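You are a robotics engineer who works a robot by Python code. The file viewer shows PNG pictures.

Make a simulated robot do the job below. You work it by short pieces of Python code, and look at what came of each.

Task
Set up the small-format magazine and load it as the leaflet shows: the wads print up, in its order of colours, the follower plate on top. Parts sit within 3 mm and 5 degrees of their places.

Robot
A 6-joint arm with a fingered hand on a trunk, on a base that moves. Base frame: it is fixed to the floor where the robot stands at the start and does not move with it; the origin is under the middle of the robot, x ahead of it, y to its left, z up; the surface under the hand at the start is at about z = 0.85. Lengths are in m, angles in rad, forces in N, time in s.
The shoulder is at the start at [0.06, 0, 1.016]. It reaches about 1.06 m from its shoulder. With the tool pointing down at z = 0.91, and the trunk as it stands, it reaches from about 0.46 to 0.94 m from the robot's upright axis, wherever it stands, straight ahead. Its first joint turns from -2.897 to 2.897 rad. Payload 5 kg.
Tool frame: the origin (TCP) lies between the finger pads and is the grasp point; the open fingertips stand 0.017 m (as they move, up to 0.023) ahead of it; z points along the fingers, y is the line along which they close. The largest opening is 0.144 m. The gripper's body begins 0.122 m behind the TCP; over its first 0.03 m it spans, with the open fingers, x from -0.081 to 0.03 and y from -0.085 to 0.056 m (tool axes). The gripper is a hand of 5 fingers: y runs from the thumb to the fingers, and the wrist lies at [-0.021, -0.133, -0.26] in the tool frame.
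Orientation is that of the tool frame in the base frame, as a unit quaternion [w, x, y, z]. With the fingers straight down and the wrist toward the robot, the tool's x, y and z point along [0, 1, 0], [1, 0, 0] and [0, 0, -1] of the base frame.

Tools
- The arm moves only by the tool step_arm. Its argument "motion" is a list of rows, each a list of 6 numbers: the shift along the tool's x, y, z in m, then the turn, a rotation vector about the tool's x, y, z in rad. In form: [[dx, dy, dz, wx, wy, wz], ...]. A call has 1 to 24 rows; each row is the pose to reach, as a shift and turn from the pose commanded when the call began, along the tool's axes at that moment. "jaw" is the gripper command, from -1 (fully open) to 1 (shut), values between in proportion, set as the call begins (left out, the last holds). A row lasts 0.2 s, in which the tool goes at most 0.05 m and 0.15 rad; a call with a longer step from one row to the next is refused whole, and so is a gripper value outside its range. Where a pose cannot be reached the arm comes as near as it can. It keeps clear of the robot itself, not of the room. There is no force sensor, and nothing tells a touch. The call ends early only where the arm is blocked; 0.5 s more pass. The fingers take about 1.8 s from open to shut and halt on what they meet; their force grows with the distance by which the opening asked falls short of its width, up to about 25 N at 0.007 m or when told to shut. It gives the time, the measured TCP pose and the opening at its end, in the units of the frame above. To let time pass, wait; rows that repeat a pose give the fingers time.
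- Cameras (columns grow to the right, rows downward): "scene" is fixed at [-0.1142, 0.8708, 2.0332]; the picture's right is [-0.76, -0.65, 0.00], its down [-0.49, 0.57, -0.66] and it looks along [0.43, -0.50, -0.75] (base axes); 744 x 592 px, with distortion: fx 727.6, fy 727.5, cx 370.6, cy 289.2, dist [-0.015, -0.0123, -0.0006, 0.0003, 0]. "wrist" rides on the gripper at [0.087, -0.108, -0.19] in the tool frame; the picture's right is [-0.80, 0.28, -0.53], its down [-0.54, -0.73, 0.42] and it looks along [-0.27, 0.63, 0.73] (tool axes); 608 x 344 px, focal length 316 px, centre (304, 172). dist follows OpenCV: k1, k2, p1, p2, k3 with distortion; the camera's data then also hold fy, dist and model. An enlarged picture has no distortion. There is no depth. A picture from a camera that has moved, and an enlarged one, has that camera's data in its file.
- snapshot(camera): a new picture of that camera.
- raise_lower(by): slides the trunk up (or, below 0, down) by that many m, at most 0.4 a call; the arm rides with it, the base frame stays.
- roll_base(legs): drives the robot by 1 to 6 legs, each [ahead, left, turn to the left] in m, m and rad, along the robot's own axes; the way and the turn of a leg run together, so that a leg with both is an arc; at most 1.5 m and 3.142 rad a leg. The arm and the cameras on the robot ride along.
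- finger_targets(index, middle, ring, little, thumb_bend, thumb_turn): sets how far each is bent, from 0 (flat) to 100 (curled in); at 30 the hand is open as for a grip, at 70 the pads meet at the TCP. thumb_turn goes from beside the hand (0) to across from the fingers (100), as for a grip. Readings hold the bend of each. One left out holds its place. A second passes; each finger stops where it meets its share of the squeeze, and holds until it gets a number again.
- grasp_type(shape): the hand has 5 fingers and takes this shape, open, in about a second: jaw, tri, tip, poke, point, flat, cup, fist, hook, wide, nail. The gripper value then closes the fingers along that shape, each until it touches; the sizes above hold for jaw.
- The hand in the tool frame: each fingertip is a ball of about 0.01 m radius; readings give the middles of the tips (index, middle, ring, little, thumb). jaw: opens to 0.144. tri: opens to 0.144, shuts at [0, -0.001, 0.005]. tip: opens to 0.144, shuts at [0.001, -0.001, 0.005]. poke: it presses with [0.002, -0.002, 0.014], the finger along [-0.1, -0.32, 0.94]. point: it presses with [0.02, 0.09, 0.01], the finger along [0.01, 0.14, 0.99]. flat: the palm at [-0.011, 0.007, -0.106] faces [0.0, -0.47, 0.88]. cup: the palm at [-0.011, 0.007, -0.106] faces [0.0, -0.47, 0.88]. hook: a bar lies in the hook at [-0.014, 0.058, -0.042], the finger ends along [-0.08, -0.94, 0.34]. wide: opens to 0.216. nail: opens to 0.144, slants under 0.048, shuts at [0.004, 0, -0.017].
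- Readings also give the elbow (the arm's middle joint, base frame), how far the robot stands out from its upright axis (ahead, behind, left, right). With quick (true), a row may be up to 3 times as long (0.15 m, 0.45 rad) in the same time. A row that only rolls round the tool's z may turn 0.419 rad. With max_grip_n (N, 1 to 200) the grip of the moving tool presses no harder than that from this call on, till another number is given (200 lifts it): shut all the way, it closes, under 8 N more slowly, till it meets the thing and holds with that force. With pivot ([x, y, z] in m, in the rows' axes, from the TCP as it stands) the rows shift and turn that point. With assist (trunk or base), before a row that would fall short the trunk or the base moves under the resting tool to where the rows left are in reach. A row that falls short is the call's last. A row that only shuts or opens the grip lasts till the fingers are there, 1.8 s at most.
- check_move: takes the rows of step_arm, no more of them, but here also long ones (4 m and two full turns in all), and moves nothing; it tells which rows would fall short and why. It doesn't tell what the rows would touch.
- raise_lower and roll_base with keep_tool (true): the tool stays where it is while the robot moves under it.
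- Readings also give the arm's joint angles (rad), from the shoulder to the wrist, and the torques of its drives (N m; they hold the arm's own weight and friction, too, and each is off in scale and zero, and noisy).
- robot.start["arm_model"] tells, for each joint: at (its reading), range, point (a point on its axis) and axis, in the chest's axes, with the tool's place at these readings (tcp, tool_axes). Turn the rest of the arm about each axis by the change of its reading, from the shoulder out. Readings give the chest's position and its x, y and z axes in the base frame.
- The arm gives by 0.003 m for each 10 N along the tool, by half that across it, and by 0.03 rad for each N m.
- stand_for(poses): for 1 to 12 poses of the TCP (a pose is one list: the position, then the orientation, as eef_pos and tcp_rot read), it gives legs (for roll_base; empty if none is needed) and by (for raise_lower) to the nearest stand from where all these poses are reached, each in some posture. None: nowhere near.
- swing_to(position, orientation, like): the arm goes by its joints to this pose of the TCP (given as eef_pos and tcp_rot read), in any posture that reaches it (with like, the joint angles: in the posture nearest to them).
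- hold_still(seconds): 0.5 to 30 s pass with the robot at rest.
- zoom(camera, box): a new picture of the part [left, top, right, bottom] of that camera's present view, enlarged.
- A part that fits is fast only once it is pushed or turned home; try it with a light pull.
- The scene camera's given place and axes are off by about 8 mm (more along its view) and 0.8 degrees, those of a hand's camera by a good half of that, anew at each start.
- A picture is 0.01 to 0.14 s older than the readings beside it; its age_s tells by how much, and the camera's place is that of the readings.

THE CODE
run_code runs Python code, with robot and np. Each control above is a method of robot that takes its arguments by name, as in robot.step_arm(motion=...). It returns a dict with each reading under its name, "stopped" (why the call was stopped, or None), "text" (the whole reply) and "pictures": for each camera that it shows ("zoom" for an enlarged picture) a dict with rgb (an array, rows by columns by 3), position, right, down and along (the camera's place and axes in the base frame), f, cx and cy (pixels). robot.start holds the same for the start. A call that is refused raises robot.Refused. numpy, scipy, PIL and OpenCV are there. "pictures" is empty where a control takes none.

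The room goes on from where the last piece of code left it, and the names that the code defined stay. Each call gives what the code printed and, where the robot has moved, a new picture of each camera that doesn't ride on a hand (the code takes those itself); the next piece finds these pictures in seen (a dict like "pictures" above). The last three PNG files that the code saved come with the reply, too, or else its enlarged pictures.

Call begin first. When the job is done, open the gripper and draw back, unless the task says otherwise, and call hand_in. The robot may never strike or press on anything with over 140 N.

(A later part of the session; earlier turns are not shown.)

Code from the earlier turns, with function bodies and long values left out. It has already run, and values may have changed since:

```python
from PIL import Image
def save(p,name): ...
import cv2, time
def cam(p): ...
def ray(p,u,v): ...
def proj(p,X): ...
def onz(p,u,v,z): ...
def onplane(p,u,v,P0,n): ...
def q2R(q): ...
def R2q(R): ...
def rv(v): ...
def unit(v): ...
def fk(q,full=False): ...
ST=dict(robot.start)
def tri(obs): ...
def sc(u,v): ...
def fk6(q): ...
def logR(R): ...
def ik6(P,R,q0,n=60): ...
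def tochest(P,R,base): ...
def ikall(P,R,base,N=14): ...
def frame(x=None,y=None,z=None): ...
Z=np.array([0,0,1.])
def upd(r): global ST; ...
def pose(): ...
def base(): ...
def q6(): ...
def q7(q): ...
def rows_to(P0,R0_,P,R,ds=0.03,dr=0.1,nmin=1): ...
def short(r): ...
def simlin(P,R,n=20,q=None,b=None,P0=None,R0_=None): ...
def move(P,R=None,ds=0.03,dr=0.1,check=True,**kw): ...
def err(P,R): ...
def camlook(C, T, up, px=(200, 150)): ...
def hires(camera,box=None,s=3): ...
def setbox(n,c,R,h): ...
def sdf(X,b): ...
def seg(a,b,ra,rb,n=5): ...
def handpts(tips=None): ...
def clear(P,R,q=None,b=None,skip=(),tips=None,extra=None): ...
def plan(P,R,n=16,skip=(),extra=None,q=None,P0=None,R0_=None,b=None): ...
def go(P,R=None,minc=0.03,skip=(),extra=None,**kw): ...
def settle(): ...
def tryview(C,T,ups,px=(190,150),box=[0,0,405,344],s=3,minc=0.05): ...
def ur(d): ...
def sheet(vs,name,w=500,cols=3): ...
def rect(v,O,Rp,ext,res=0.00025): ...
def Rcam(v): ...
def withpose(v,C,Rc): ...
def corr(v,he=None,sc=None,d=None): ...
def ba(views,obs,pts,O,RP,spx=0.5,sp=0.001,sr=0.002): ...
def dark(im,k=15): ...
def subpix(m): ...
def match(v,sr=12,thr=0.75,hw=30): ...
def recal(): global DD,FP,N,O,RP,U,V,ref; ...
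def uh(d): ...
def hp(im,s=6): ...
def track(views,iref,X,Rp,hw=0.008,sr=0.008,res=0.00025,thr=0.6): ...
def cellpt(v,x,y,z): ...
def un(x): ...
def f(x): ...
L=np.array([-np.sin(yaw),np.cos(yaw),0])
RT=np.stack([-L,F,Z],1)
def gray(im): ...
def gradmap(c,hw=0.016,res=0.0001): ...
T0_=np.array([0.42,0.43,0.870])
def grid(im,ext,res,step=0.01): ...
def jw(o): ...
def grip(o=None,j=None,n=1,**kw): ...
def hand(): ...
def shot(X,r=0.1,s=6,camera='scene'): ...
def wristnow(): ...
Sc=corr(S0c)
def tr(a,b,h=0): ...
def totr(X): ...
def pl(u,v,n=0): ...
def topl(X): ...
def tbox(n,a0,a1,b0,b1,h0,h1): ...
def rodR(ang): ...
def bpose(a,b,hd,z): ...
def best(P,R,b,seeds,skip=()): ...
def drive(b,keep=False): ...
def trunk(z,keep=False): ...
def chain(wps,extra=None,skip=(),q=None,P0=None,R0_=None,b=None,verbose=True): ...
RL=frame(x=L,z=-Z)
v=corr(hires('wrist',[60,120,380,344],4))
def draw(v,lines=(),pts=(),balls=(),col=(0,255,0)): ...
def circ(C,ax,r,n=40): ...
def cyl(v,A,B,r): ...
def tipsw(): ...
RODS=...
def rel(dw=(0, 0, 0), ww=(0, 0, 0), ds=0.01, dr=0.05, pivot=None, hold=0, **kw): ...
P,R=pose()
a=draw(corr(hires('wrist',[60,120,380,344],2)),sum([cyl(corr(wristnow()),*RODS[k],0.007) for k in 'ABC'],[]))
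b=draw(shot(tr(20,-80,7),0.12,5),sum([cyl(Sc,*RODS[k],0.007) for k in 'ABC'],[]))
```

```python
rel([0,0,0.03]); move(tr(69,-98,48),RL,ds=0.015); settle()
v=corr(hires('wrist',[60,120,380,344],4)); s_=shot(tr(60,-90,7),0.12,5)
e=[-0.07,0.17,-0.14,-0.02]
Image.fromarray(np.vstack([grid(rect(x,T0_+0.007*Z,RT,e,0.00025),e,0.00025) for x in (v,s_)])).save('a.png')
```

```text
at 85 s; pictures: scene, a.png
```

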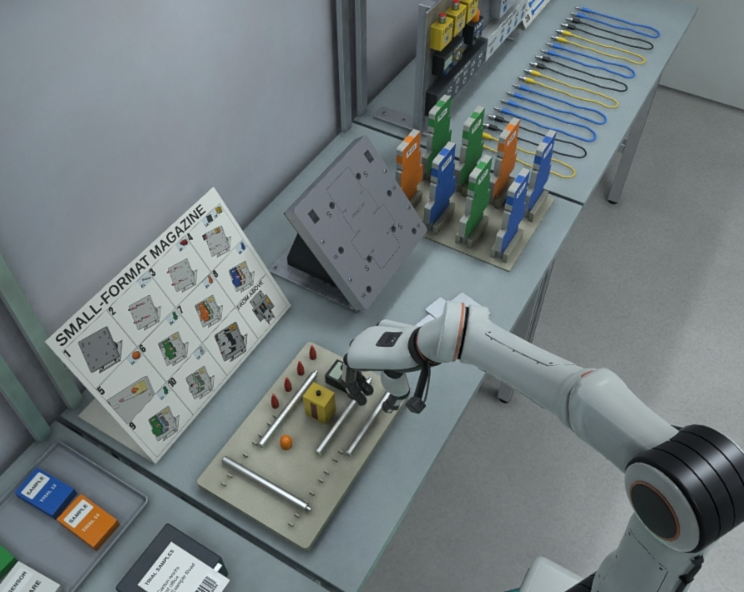

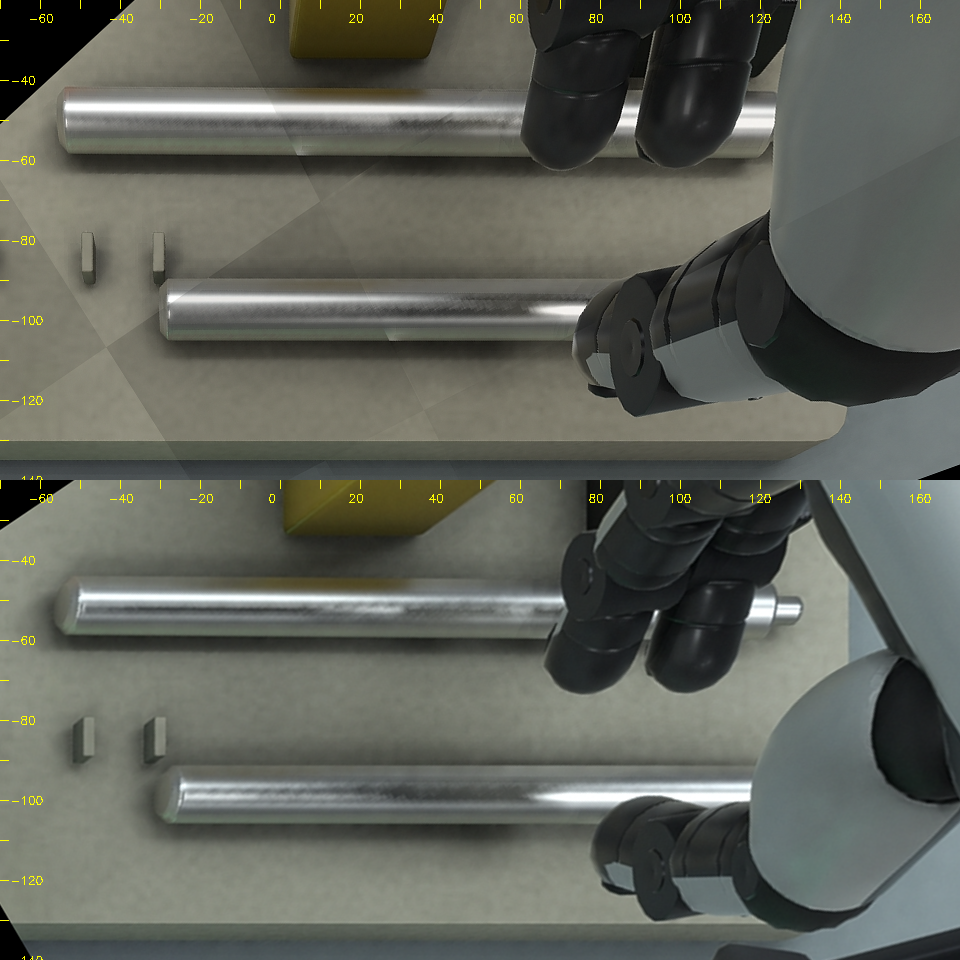

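```python
CMD=list(pose()); CMD[1]=RL.copy()
def send(rows,**kw):
    r=upd(robot.step_arm(motion=rows,**kw))
    if short(r) or r['stopped']:
        CMD[:]=pose(); raise Exception(str(short(r))+str(r['stopped']))
    m=np.array(rows[-1]); CMD[:]=[CMD[0]+CMD[1]@m[:3],CMD[1]@rv(m[3:])]; return r
def move(P,R=None,ds=0.03,dr=0.1,check=True,hold=0,**kw):
    R=CMD[1] if R is None else R
    rows=rows_to(CMD[0],CMD[1],P,R,ds,dr)
    if check:
        q,info=simlin(P,R,n=max(4,len(rows)))
        if q is None: raise Exception('IK fails at %s'%info)
    if len(rows)+hold>24:
        send(rows[:20],**kw); return move(P,R,ds,dr,False,hold,**kw)
    return send(rows+[rows[-1]]*hold,**kw)
def rel(dw=(0,0,0),ww=(0,0,0),pivot=None,ds=0.01,dr=0.05,**kw):
    Q=rv(ww); pv=CMD[0] if pivot is None else np.array(pivot)-pose()[0]+CMD[0]
    return move(pv+Q@(CMD[0]-pv)+np.array(dw,float),Q@CMD[1],ds=ds,dr=dr,check=False,**kw)
def go(P,R=None,minc=0.03,skip=(),extra=None,**kw):
    R=CMD[1] if R is None else R
    q,info=plan(P,R,skip=skip,extra=extra)
    if q is None or info['c'][0]<minc: raise Exception('plan: %s'%(info,))
    return move(P,R,**kw)
def cerr(): return err(*CMD)
print(err(tr(69,-98,48),RL))
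move(tr(66,-98,30),RL,ds=0.008); settle(); print(cerr())
move(tr(66,-98,16.5),RL,ds=0.004); settle(); print(cerr()); hand()
P,R=pose(); a=draw(shot(P+0.03*L,0.08,4,'wrist'),balls=tipsw()); save(a,'a.png')
```

```text
(array([ 0.2, -0.7,  2.1]), array([-4.4,  1. , -2. ]))
(array([ 0.5,  0.7, -0.9]), array([-4.4,  1. , -2. ]))
(array([1.1, 0.8, 0.9]), array([-4.4,  1. , -2. ]))
tri 0.026 [63.0, 63.0, 95.0, 96.0, 63.0, 100.0] [[0.0123, 0.0235, 0.0058], [-0.0121, 0.0231, 0.0048], [-0.0353, -0.0099, -0.0781], [-0.0517, -0.0109, -0.0881], [-0.0005, -0.0241, 0.0043]]
at 88 s; pictures: scene, a.png
```

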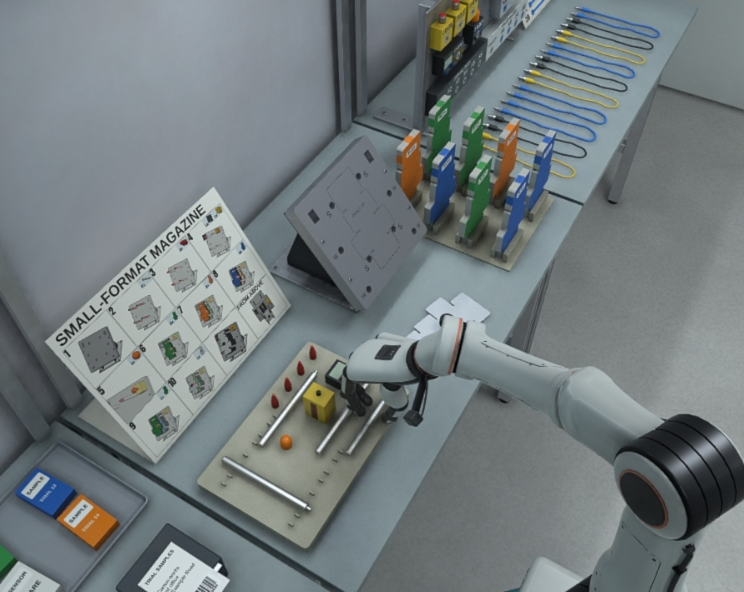

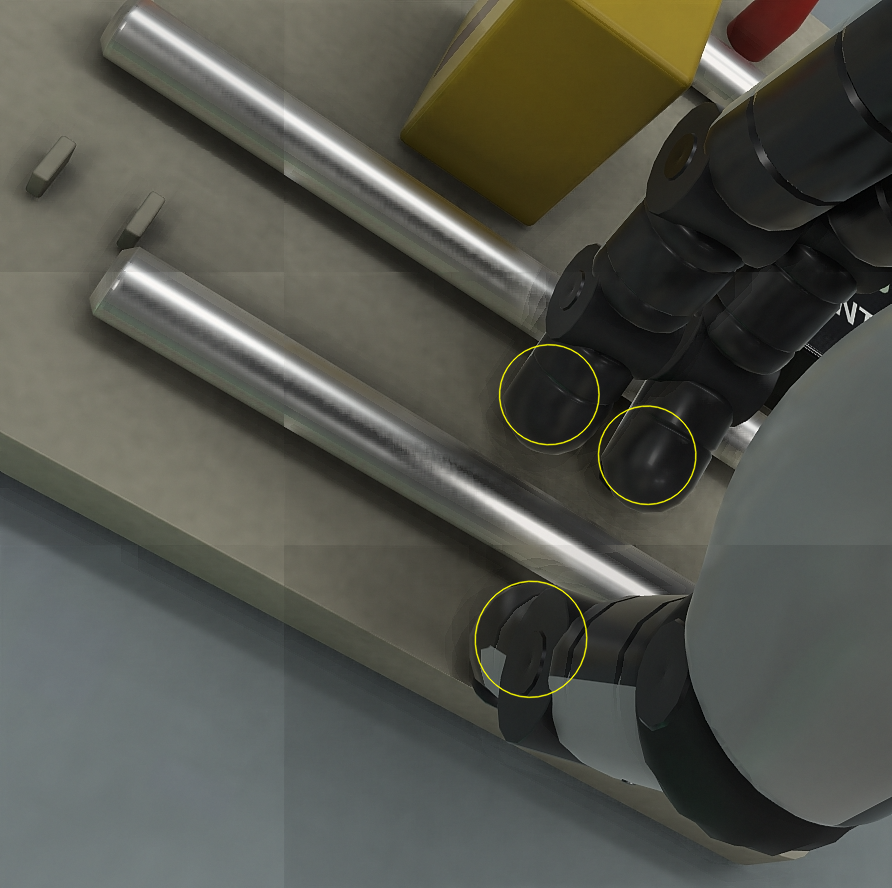

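```python
grip(j=1,max_grip_n=25); settle(); hand(); print(cerr())
rel([0,0,0.02],ds=0.004); settle(); hand(); print(cerr())
P,R=pose(); a=shot(P+0.03*L,0.08,4,'wrist'); b=shot(P,0.11,6); sheet([a,b],'a.png',700,2)
```

```text
tri 0.0049 [69.0, 69.0, 96.0, 97.0, 67.0, 100.0] [[0.0119, 0.0117, 0.0056], [-0.0123, 0.0113, 0.0048], [-0.0349, -0.0099, -0.08], [-0.0526, -0.0102, -0.0903], [-0.0001, -0.0168, 0.0042]]
(array([1.3, 0.7, 1.1]), array([-1.8,  4.1,  0.8]))
tri 0.0001 [71.0, 71.0, 99.0, 100.0, 70.0, 100.0] [[0.0127, 0.005, 0.0048], [-0.0118, 0.0031, 0.0043], [-0.035, -0.0098, -0.0864], [-0.0504, -0.0104, -0.0958], [0.0001, -0.0047, 0.0028]]
(array([ 0.3, -0.2, -0.2]), array([-3.1,  2.6,  0.8]))
at 91 s; pictures: scene, a.png
```

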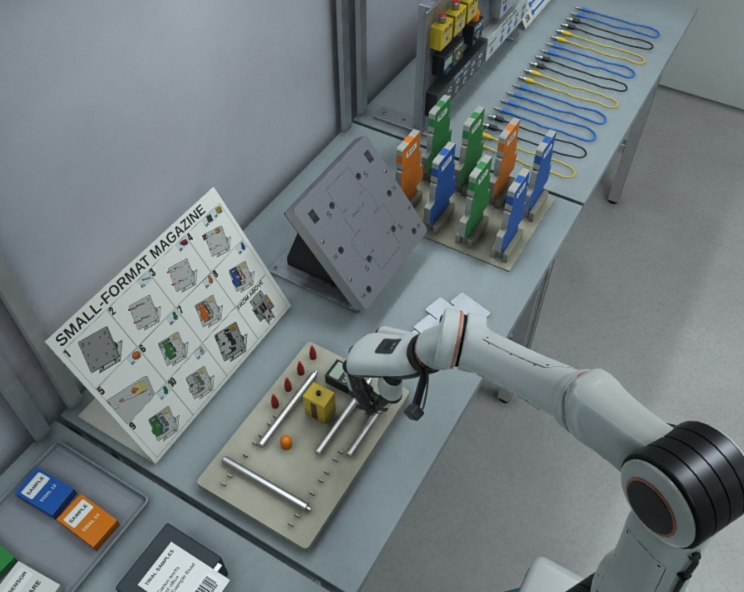

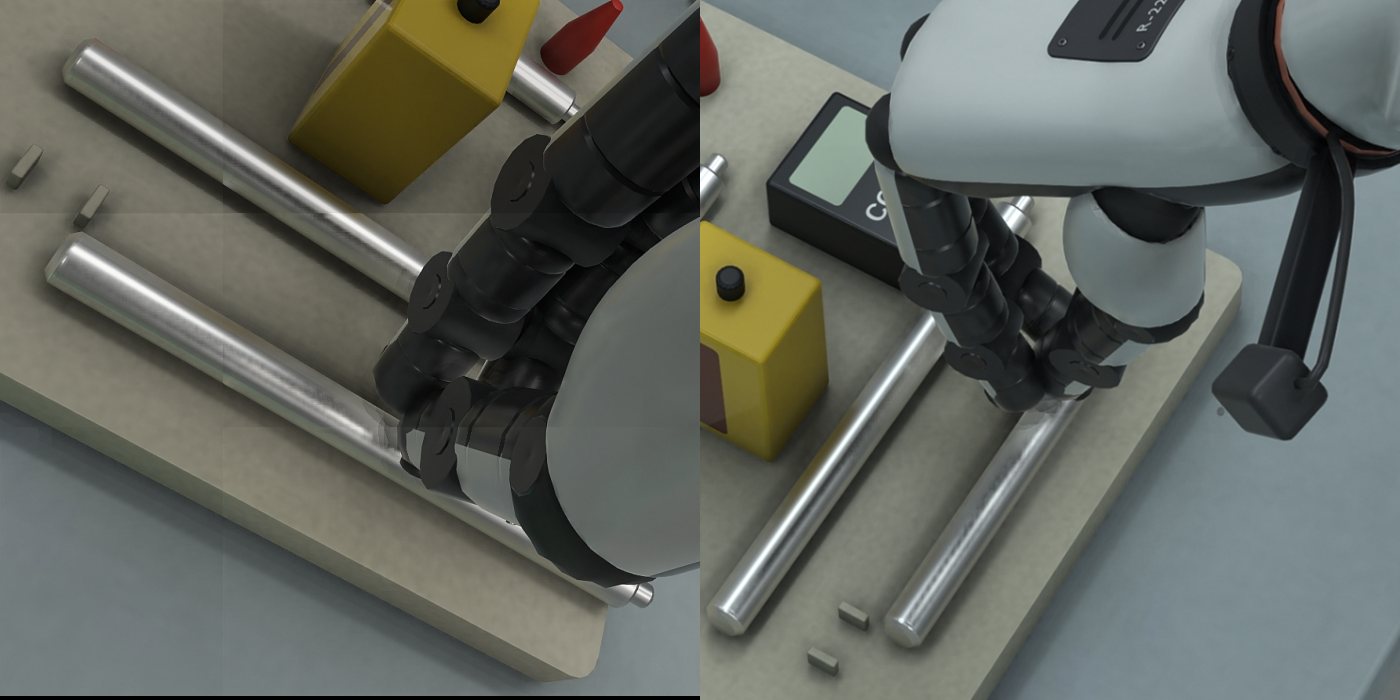

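```python
grip(0.03); settle()
v=corr(hires('wrist',[100,150,340,344],3)); s_=shot(tr(30,-90,7),0.1,5)
e=[-0.05,0.1,-0.125,-0.07]
Image.fromarray(np.vstack([grid(rect(x,T0_+0.007*Z,RT,e,0.00025),e,0.00025) for x in (v,s_)])).save('a.png')
move(tr(66,-100,22),RL,ds=0.005)
def rep(): 
    t=np.array(ST['fingertips'])[[0,1,4]]; print('cmd',np.round(totr(CMD[0]),1),'meas',np.round(totr(pose()[0]),1),'tips',np.round(t[:,1:].ravel()*1000,1),'tq',ST['joint torques'][1],ST['joint torques'][3:])
for h in (20,18,17,16,15,14,13):
    move(tr(66,-100,h),RL); settle(); rep()
```

```text
cmd [  66. -100.   20.] meas [ 66.5 -99.8  20.5] tips [ 25.1   6.5  26.1   5.8 -26.5   3.8] tq -17.72 [-15.66, 1.04, -0.67, 0.09]
cmd [  66. -100.   18.] meas [ 65.7 -99.9  17.4] tips [ 25.1   6.5  26.1   5.8 -26.5   3.8] tq -18.24 [-15.89, 1.04, -0.73, 0.06]
cmd [  66. -100.   17.] meas [ 65.8 -99.5  17.1] tips [ 25.1   6.5  26.1   5.8 -26.5   3.8] tq -17.57 [-16.02, 1.06, -0.69, 0.04]
cmd [  66. -100.   16.] meas [ 66.  -99.4  16.9] tips [ 25.1   6.5  26.1   5.8 -26.5   3.8] tq -16.37 [-15.13, 0.76, -0.81, -0.04]
cmd [  66. -100.   15.] meas [  66.4 -100.2   16.4] tips [ 26.    5.2  26.1   5.8 -26.5   3.8] tq -15.0 [-12.65, 0.61, -0.26, -0.02]
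cmd [  66. -100.   14.] meas [ 66.7 -99.1  17.3] tips [ 25.8   5.6  24.8   6.4 -26.5   3.8] tq -13.77 [-12.85, 0.61, -0.45, -0.01]
cmd [  66. -100.   13.] meas [ 66.8 -98.9  17.6] tips [ 23.7   6.1  24.8   6.4 -26.5   3.8] tq -13.08 [-10.95, 0.19, -0.45, -0.17]
at 101 s; pictures: scene, a.png
```

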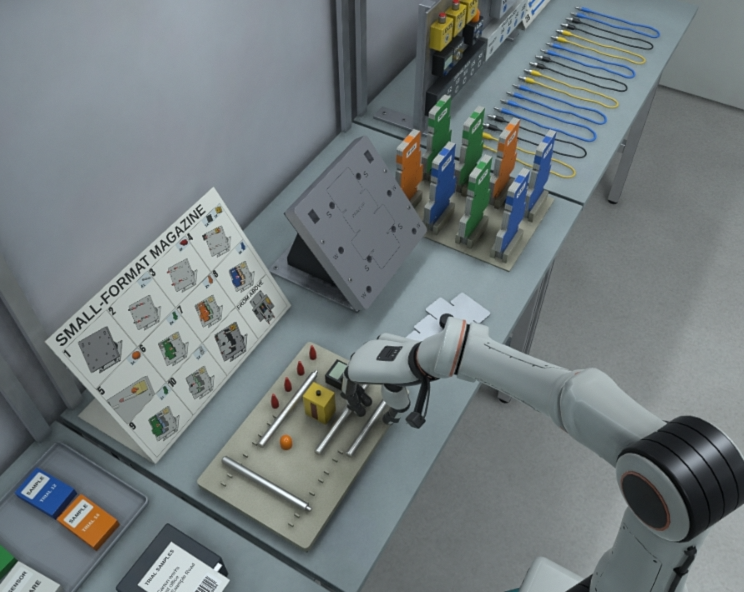

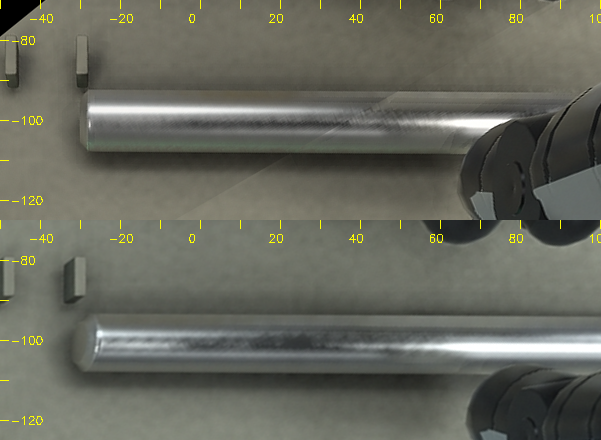

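```python
RLt=RL@rv([np.radians(-3),0,0])
move(tr(63,-101,21),RLt,ds=0.004); grip(0.022); 
move(tr(63,-101,15.5),RLt,ds=0.003); settle(); rep()
grip(j=1,max_grip_n=7); settle(); rep(); print(ST['opening'])
rel([0,0,0.016],ds=0.004); settle(); rep(); print(ST['opening'])
P,R=pose(); a=shot(P+0.03*L,0.08,4,'wrist'); b=shot(P,0.11,6); sheet([a,b],'a.png',600,2)
```

```text
cmd [  63.  -101.    15.5] meas [  63.7 -101.9   18.3] tips [ 21.3   5.7  21.4   6.  -22.5   4.5] tq -12.02 [-11.32, 0.55, -0.35, -0.03]
cmd [  63.  -101.    15.5] meas [  63.9 -101.2   18.7] tips [ 11.7   6.3  10.7   5.2 -16.9   5. ] tq -12.13 [-12.29, 0.66, -0.8, -0.18]
0.0055
cmd [  63.  -101.    31.5] meas [  63.5 -101.7   31. ] tips [ 6.8  5.2  5.5  4.8 -6.2  2.5] tq -16.71 [-15.8, 1.16, -0.51, 0.05]
0.0002
at 108 s; pictures: scene, a.png
```

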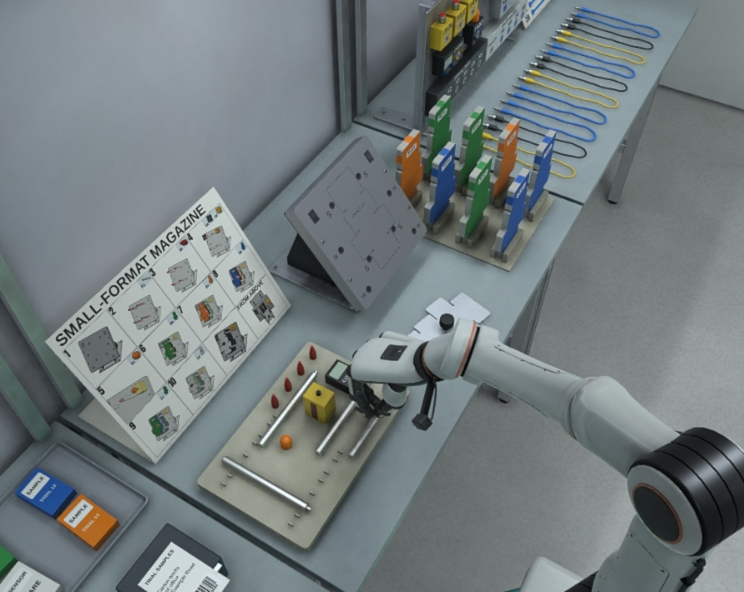

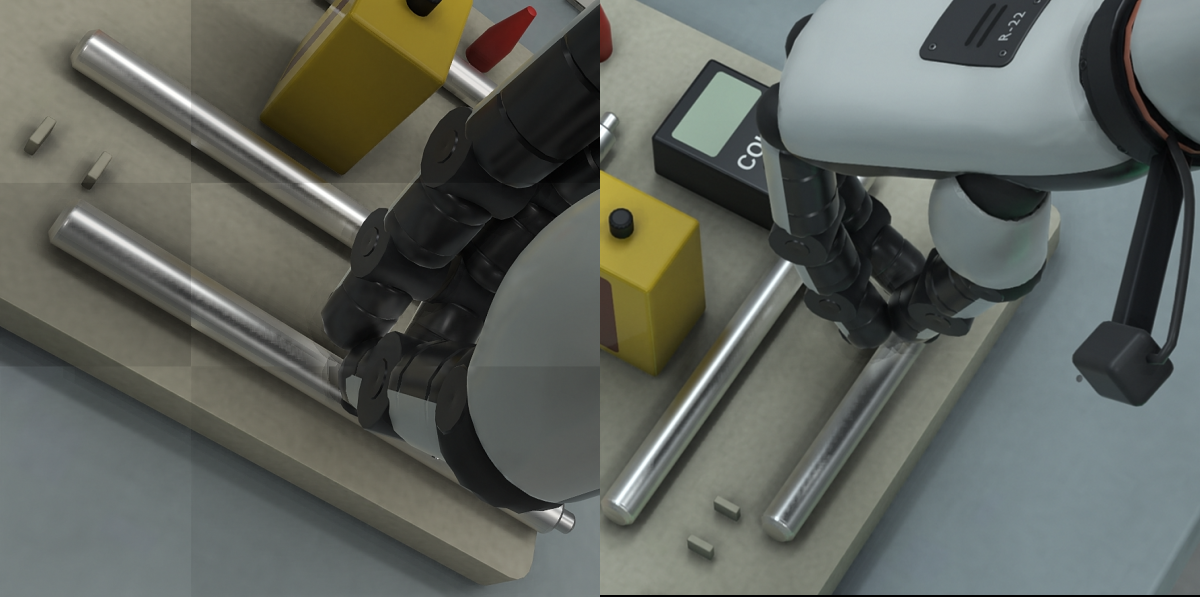

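```python
move(tr(63,-110,90),RL,ds=0.02)
upd(robot.grasp_type(shape='nail')); hand(); ims=[]
for o in (0.05,0.04,0.024,0.014,0.0):
    grip(o,max_grip_n=25); settle(); hand()
    if o in (0.024,0.0):
        P,R=pose(); ims+=[draw(shot(P+0.015*Z,0.045,6,'wrist'),balls=tipsw()),draw(shot(P+0.02*Z,0.06,6),balls=tipsw())]
sheet(ims,'a.png',400,4)
```

```text
nail 0.1365 [31.0, 92.0, 97.0, 98.0, 34.0, 98.0] [[0.0018, 0.0795, 0.0051], [-0.0131, -0.0064, -0.0628], [-0.0362, -0.01, -0.0836], [-0.0508, -0.0129, -0.0916], [0.0005, -0.0767, 0.0035]]
nail 0.0499 [65.0, 93.0, 95.0, 96.0, 47.0, 100.0] [[0.0022, 0.0354, -0.0142], [-0.0126, -0.0051, -0.067], [-0.0351, -0.0101, -0.0792], [-0.0526, -0.0124, -0.0882], [0.0016, -0.0363, -0.0162]]
nail 0.0393 [70.0, 93.0, 95.0, 96.0, 48.0, 100.0] [[0.0027, 0.0292, -0.0161], [-0.0131, -0.0051, -0.0673], [-0.0351, -0.0101, -0.0792], [-0.0526, -0.0124, -0.0882], [0.0019, -0.0313, -0.018]]
nail 0.0233 [72.0, 93.0, 95.0, 96.0, 48.0, 100.0] [[0.0029, 0.0221, -0.014], [-0.0122, -0.0056, -0.0667], [-0.0351, -0.0101, -0.0792], [-0.0526, -0.0124, -0.0882], [0.003, -0.0227, -0.019]]
nail 0.0141 [73.0, 93.0, 95.0, 96.0, 52.0, 100.0] [[0.0052, 0.0177, -0.015], [-0.0118, -0.0044, -0.0678], [-0.0351, -0.0101, -0.0792], [-0.0526, -0.0124, -0.0882], [0.0036, -0.0174, -0.0177]]
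nail 0.0 [76.0, 98.0, 100.0, 100.0, 58.0, 100.0] [[0.0069, 0.0059, -0.0162], [-0.012, -0.0061, -0.0779], [-0.0346, -0.0091, -0.0878], [-0.0512, -0.0108, -0.0966], [0.0028, -0.0082, -0.0193]]
at 120 s; pictures: scene, a.png
```

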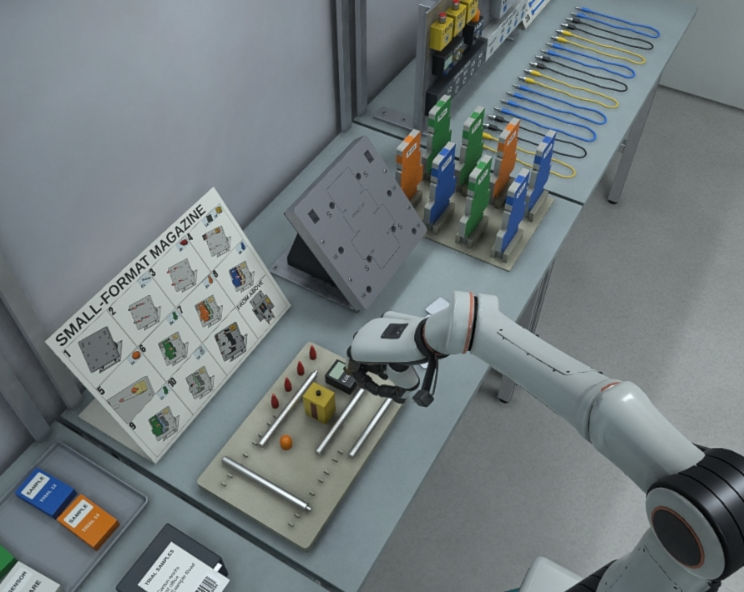

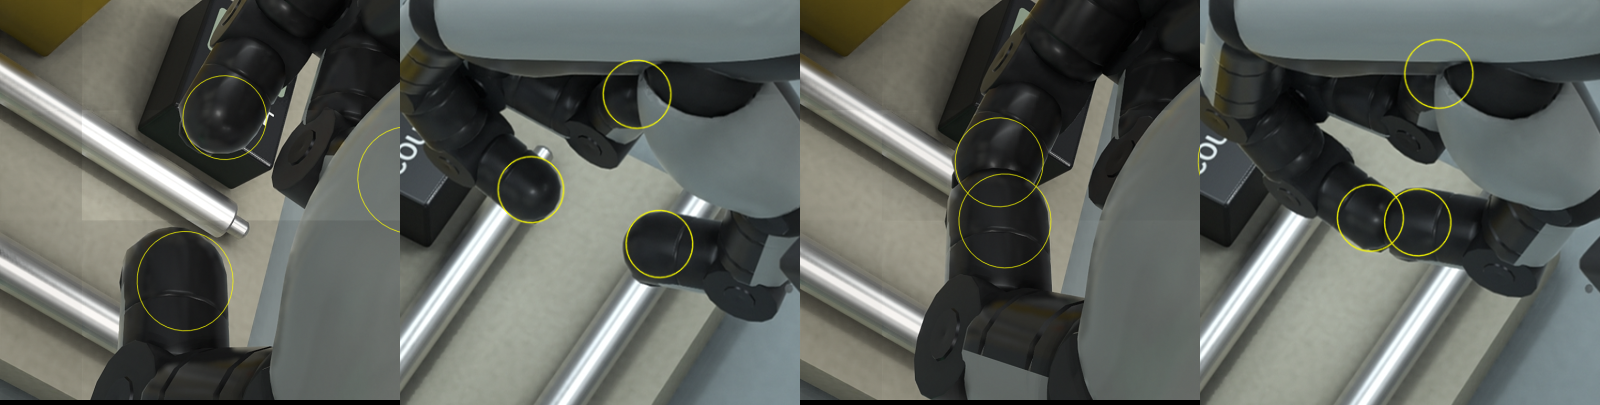

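```python
grip(0.024); settle()
def rodedges(v,e,h=7,res=0.00025):
    return grid(rect(v,T0_+h/1000*Z,RT,e,res),e,res)
move(tr(63,-104,40),RL,ds=0.02); settle()
v=corr(hires('wrist',[100,150,340,344],3)); s_=shot(tr(50,-90,7),0.12,5)
e=[-0.05,0.17,-0.13,-0.04]
Image.fromarray(np.vstack([rodedges(x,e) for x in (v,s_)])).save('a.png')
```

```text
at 123 s; pictures: scene, a.png
```

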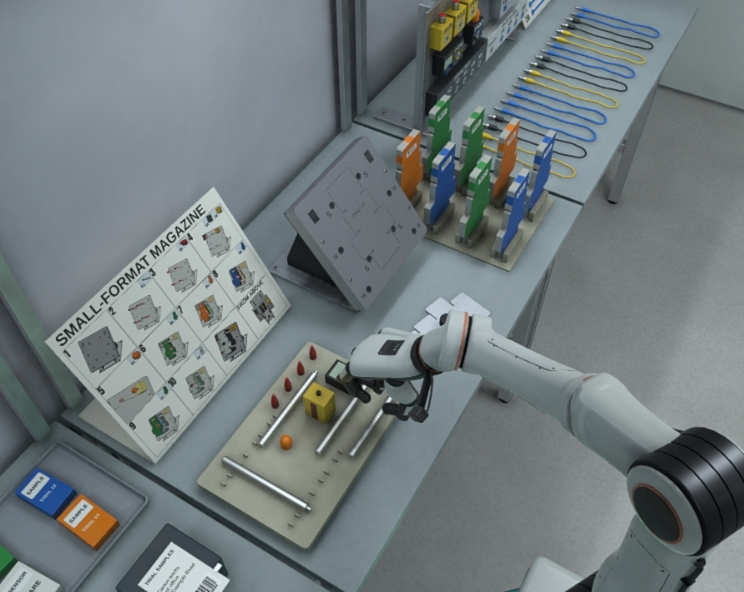

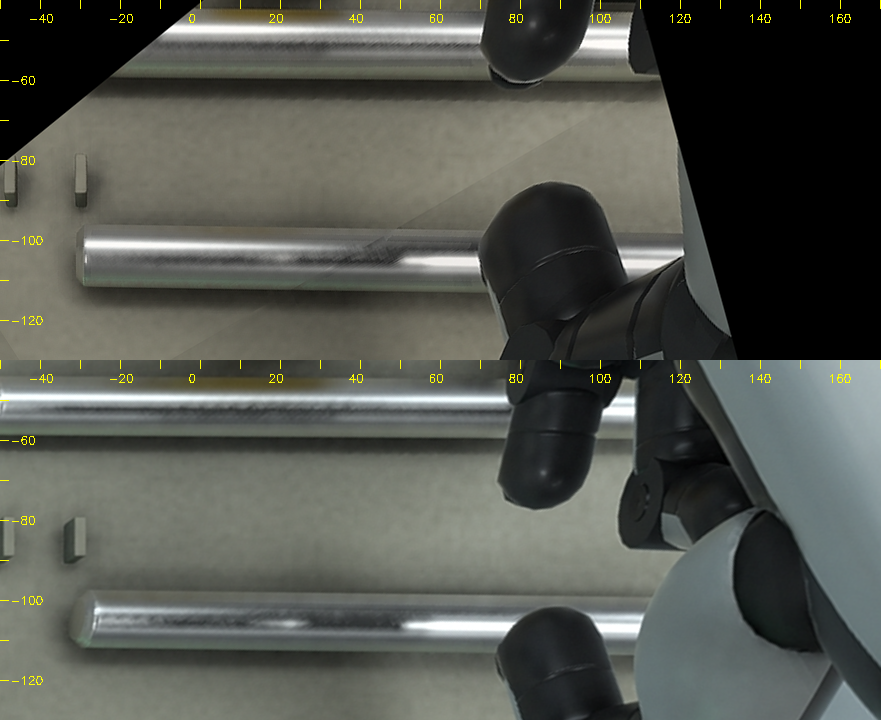

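```python
Rg=rv([0,0,-0.017])@RL
move(tr(62.5,-106,8),Rg,ds=0.008); settle(); rep()
def touchdown(dirw,step=0.001,nmax=12,thr=1.3):
    t0=np.array(ST['joint torques'])
    for k in range(nmax):
        rel(np.array(dirw)*step); settle(); t=np.array(ST['joint torques']); rep()
        if (t-t0)[1]+(t-t0)[3]>2*thr: return True
    return False
move(tr(62.5,-106,2),Rg,ds=0.003); settle(); rep()
print(touchdown(-Z,0.0015,7))
P,R=pose(); a=shot(P+0.02*Z,0.05,5,'wrist'); b=shot(P+0.02*Z,0.07,6); sheet([a,b],'a.png',600,2)
```

```text
cmd [  62.5 -106.     8. ] meas [  63.  -106.8    7.1] tips [ 22.6 -14.8  -4.8 -67.4 -23.2 -17.7] tq -17.08 [-15.99, 0.95, -0.66, 0.06]
cmd [  62.5 -106.     2. ] meas [  62.6 -106.8    1.9] tips [ 22.6 -14.8  -4.8 -67.4 -23.2 -17.7] tq -18.11 [-15.92, 0.93, -0.58, 0.05]
cmd [  62.5 -106.     0.5] meas [  63.4 -105.9   -0.1] tips [ 22.6 -14.8  -4.8 -67.4 -23.2 -17.7] tq -16.97 [-15.77, 0.89, -0.6, 0.09]
cmd [  62.5 -106.    -1. ] meas [  61.7 -106.5   -0.4] tips [ 22.9 -16.2  -4.8 -67.4 -23.2 -17.7] tq -17.0 [-15.42, 0.92, -0.51, 0.0]
cmd [  62.5 -106.    -2.5] meas [  62.7 -105.9   -0.9] tips [ 21.5 -15.8  -4.8 -67.4 -23.2 -17.7] tq -16.64 [-14.61, 0.89, -0.5, 0.03]
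True
at 130 s; pictures: scene, a.png
```

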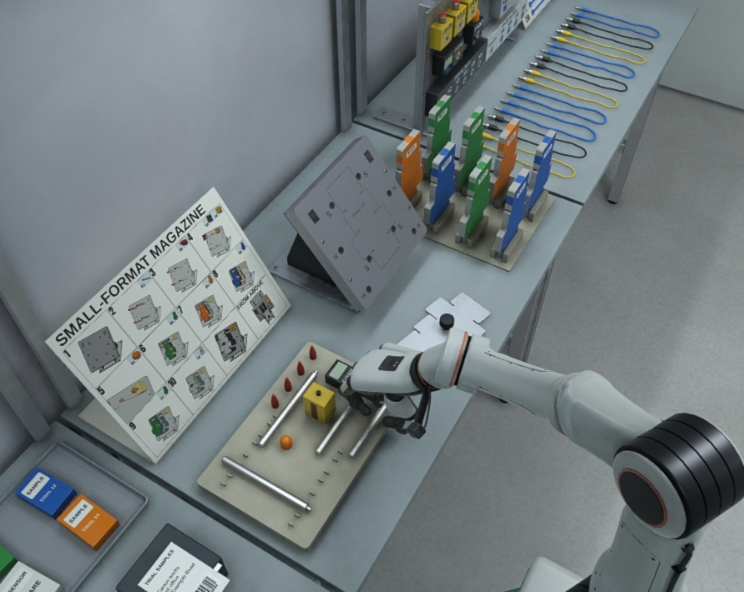

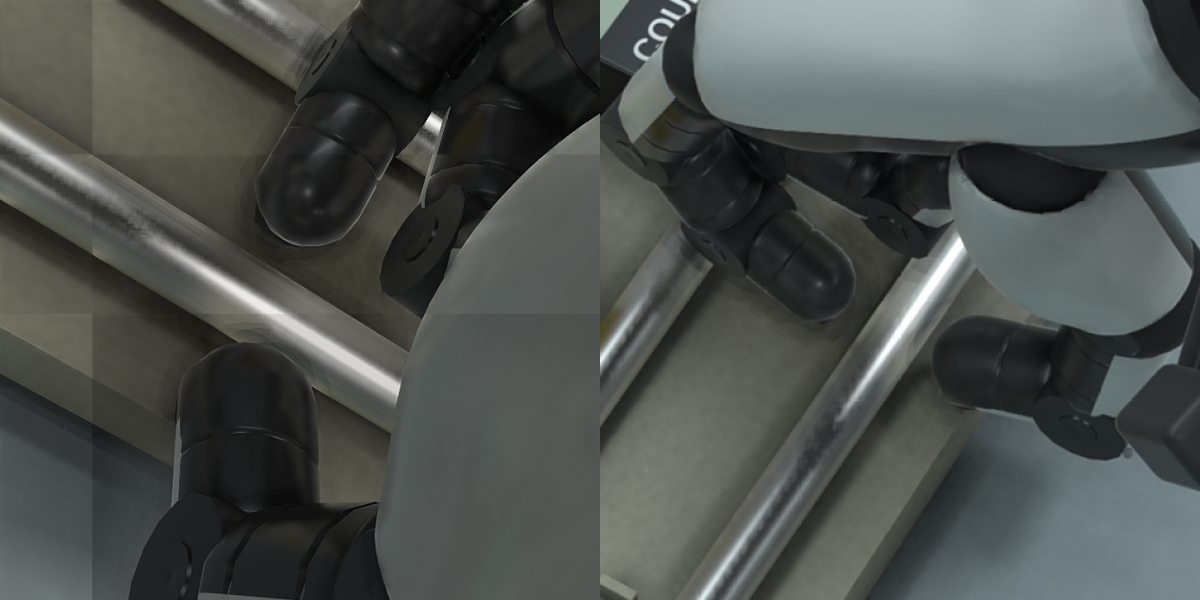

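```python
ka=a['rgb'].shape[1]/600; kb=b['rgb'].shape[1]/600
for nm,pa,pb in [('DIP',(323,55),(707,248)),('tip',(312,192),(818,283)),('nail',(268,225),(828,318)),('thumb',(247,410),(972,355))]:
    X,e_=tri([(a,pa[0]*ka,pa[1]*ka),(b,(pb[0]-600)*kb,pb[1]*kb)]); print(nm,totr(X),e_)
print([totr(x) for x,r in tipsw()])
sheet([shot(tipsw()[0][0],0.025,6,'wrist'),shot(tipsw()[0][0],0.03,6)],'a.png',600,2)
```

```text
DIP [ 51.3645 -59.2479  20.5295] [0.59, 0.59]
tip [ 57.5333 -86.5808  19.2952] [0.92, 0.92]
nail [ 56.2609 -90.0217   8.3581] [1.09, 1.09]
thumb [  60.1505 -126.9378   15.721 ] [0.18, 0.18]
[array([ 58.8964, -84.4105,  14.9595]), array([  75.4653, -111.0566,   66.4893]), array([  57.9594, -129.1076,   16.7335])]
at 130 s; pictures: a.png
```

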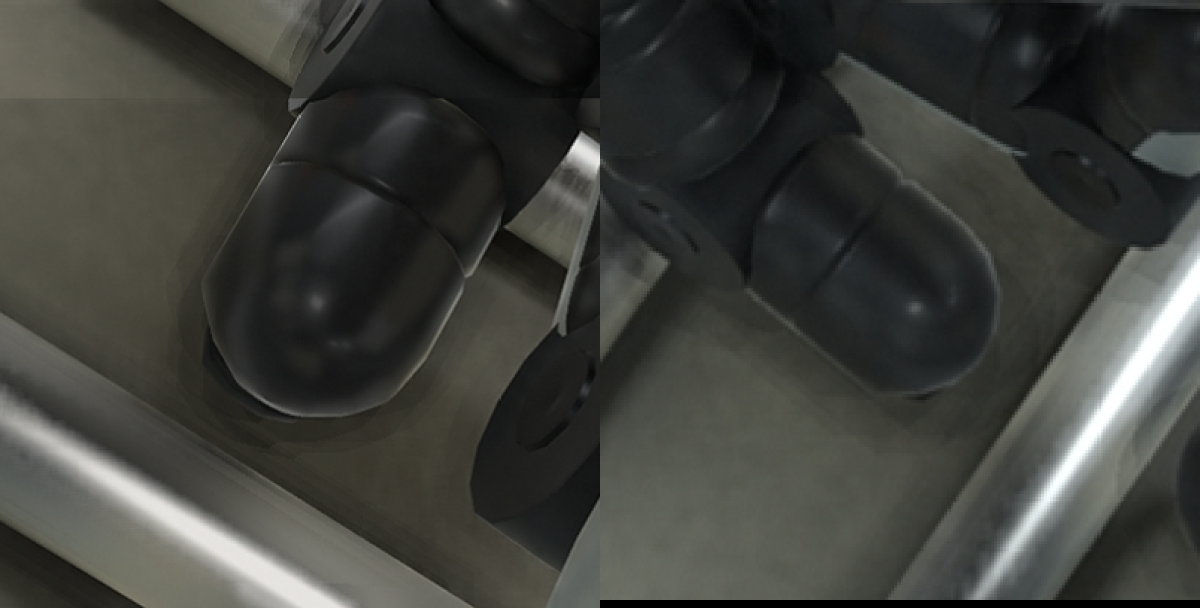

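```python
move(tr(62.5,-106,2),Rg,ds=0.003); grip(0.019); move(tr(62.5,-108.5,1),Rg,ds=0.003); settle(); rep()
print(touchdown(-Z,0.0015,7,thr=1.5))
P,R=pose(); a=shot(P+0.02*Z,0.05,5,'wrist'); b=shot(P+0.02*Z,0.07,6); sheet([a,b],'a.png',600,2)
```

```text
cmd [  62.5 -108.5    1. ] meas [  63.5 -108.4    0.3] tips [ 19.9 -15.4  -6.3 -67.1 -20.2 -18.4] tq -17.02 [-15.88, 0.91, -0.61, 0.07]
cmd [  62.5 -108.5   -0.5] meas [  63.2 -107.6   -2.2] tips [ 19.9 -15.4  -6.3 -67.1 -20.2 -18.4] tq -17.36 [-15.48, 0.92, -0.56, 0.0]
cmd [  62.5 -108.5   -2. ] meas [  62.7 -105.9   -2.7] tips [ 19.9 -15.4  -6.3 -67.1 -20.2 -18.4] tq -17.36 [-15.34, 0.97, -0.55, 0.02]
cmd [  62.5 -108.5   -3.5] meas [  63.  -107.4   -4.6] tips [ 19.9 -15.4  -6.3 -67.1 -20.2 -18.4] tq -17.51 [-15.35, 0.91, -0.65, 0.08]
cmd [  62.5 -108.5   -5. ] meas [  62.7 -107.    -5.9] tips [ 19.9 -15.4  -6.3 -67.1 -20.2 -18.4] tq -17.4 [-15.0, 0.91, -0.58, 0.05]
cmd [  62.5 -108.5   -6.5] meas [  63.3 -107.2   -5.7] tips [ 19.9 -15.4  -6.3 -67.1 -21.4 -17.6] tq -15.68 [-13.32, 0.43, -0.34, -0.05]
True
at 138 s; pictures: scene, a.png
```

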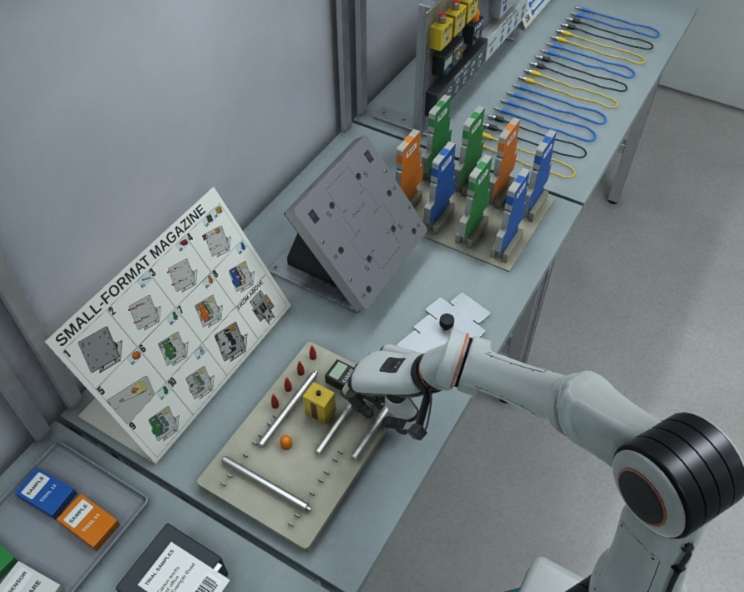

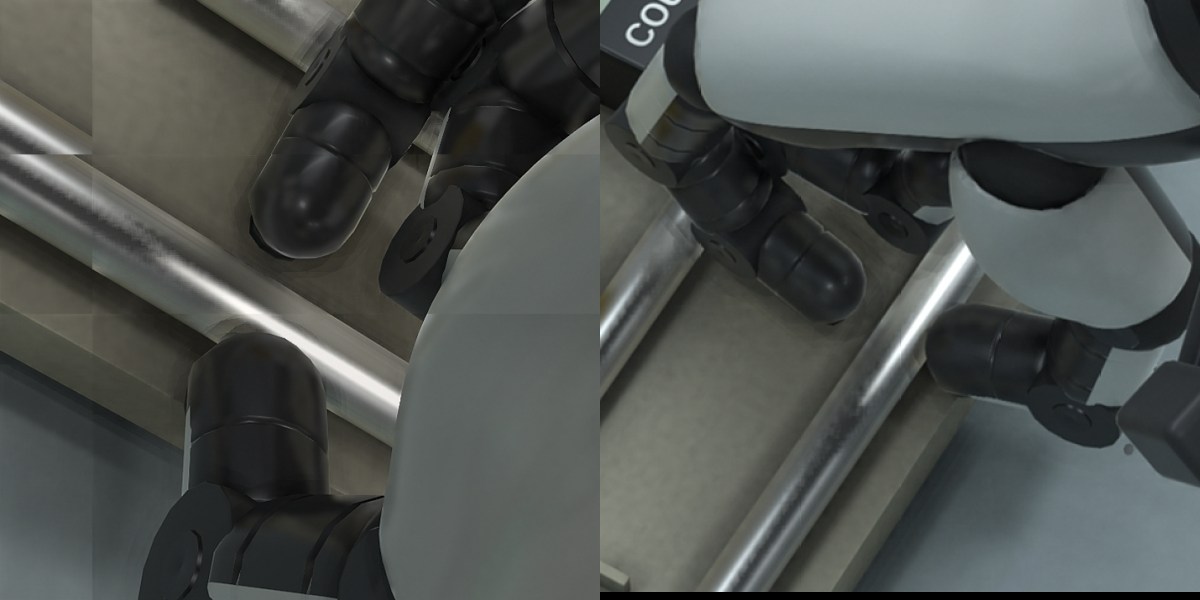

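```python
grip(j=1,max_grip_n=5); settle(); rep(); print(ST['opening'])
v=corr(hires('wrist',[100,150,340,344],3)); s_=shot(tr(50,-90,7),0.12,5)
e=[-0.05,0.17,-0.14,-0.04]
Image.fromarray(np.vstack([rodedges(x,e) for x in (v,s_)])).save('a.png')
```

```text
cmd [  62.5 -108.5   -6.5] meas [  62.7 -107.2   -5.6] tips [ 13.8 -16.7  -4.2 -79.  -16.6 -18.7] tq -16.01 [-14.28, 0.73, -0.35, 0.03]
0.0109
at 139 s; pictures: scene, a.png
```

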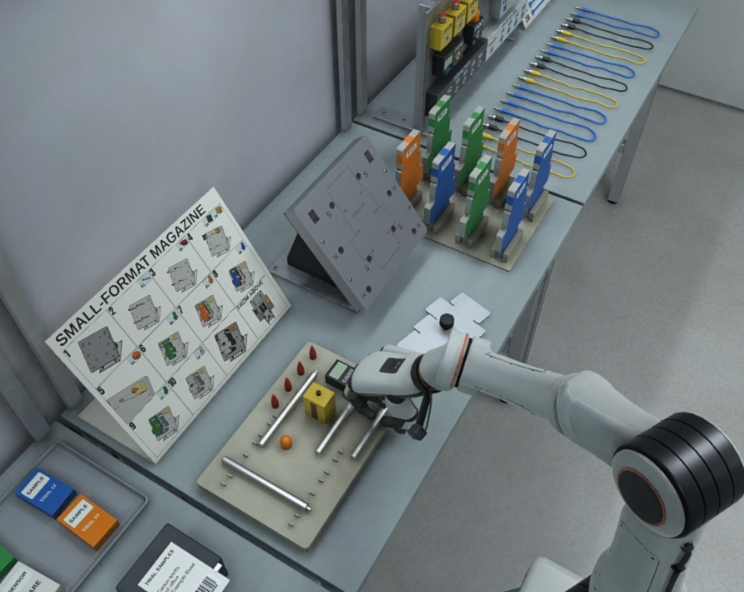

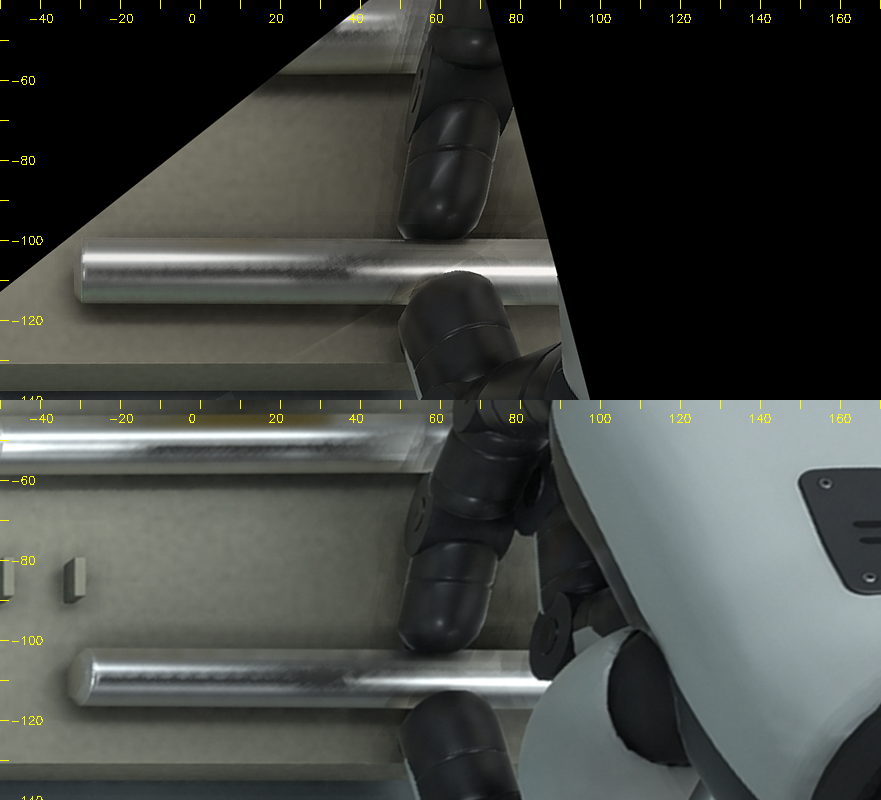

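```python
rel([0,0,0.008],ds=0.008); settle(); rep(); print(ST['opening'])
P,R=pose(); a=shot(P+0.04*L,0.08,3,'wrist'); b=shot(P,0.11,5); sheet([a,b],'a.png',600,2)
```

```text
cmd [  62.5 -108.5    1.5] meas [  63.6 -107.5    2.7] tips [ 12.6 -15.7  -3.6 -80.7 -16.4 -18.9] tq -17.47 [-16.4, 1.03, -0.59, 0.03]
0.0087
at 141 s; pictures: scene, a.png
```

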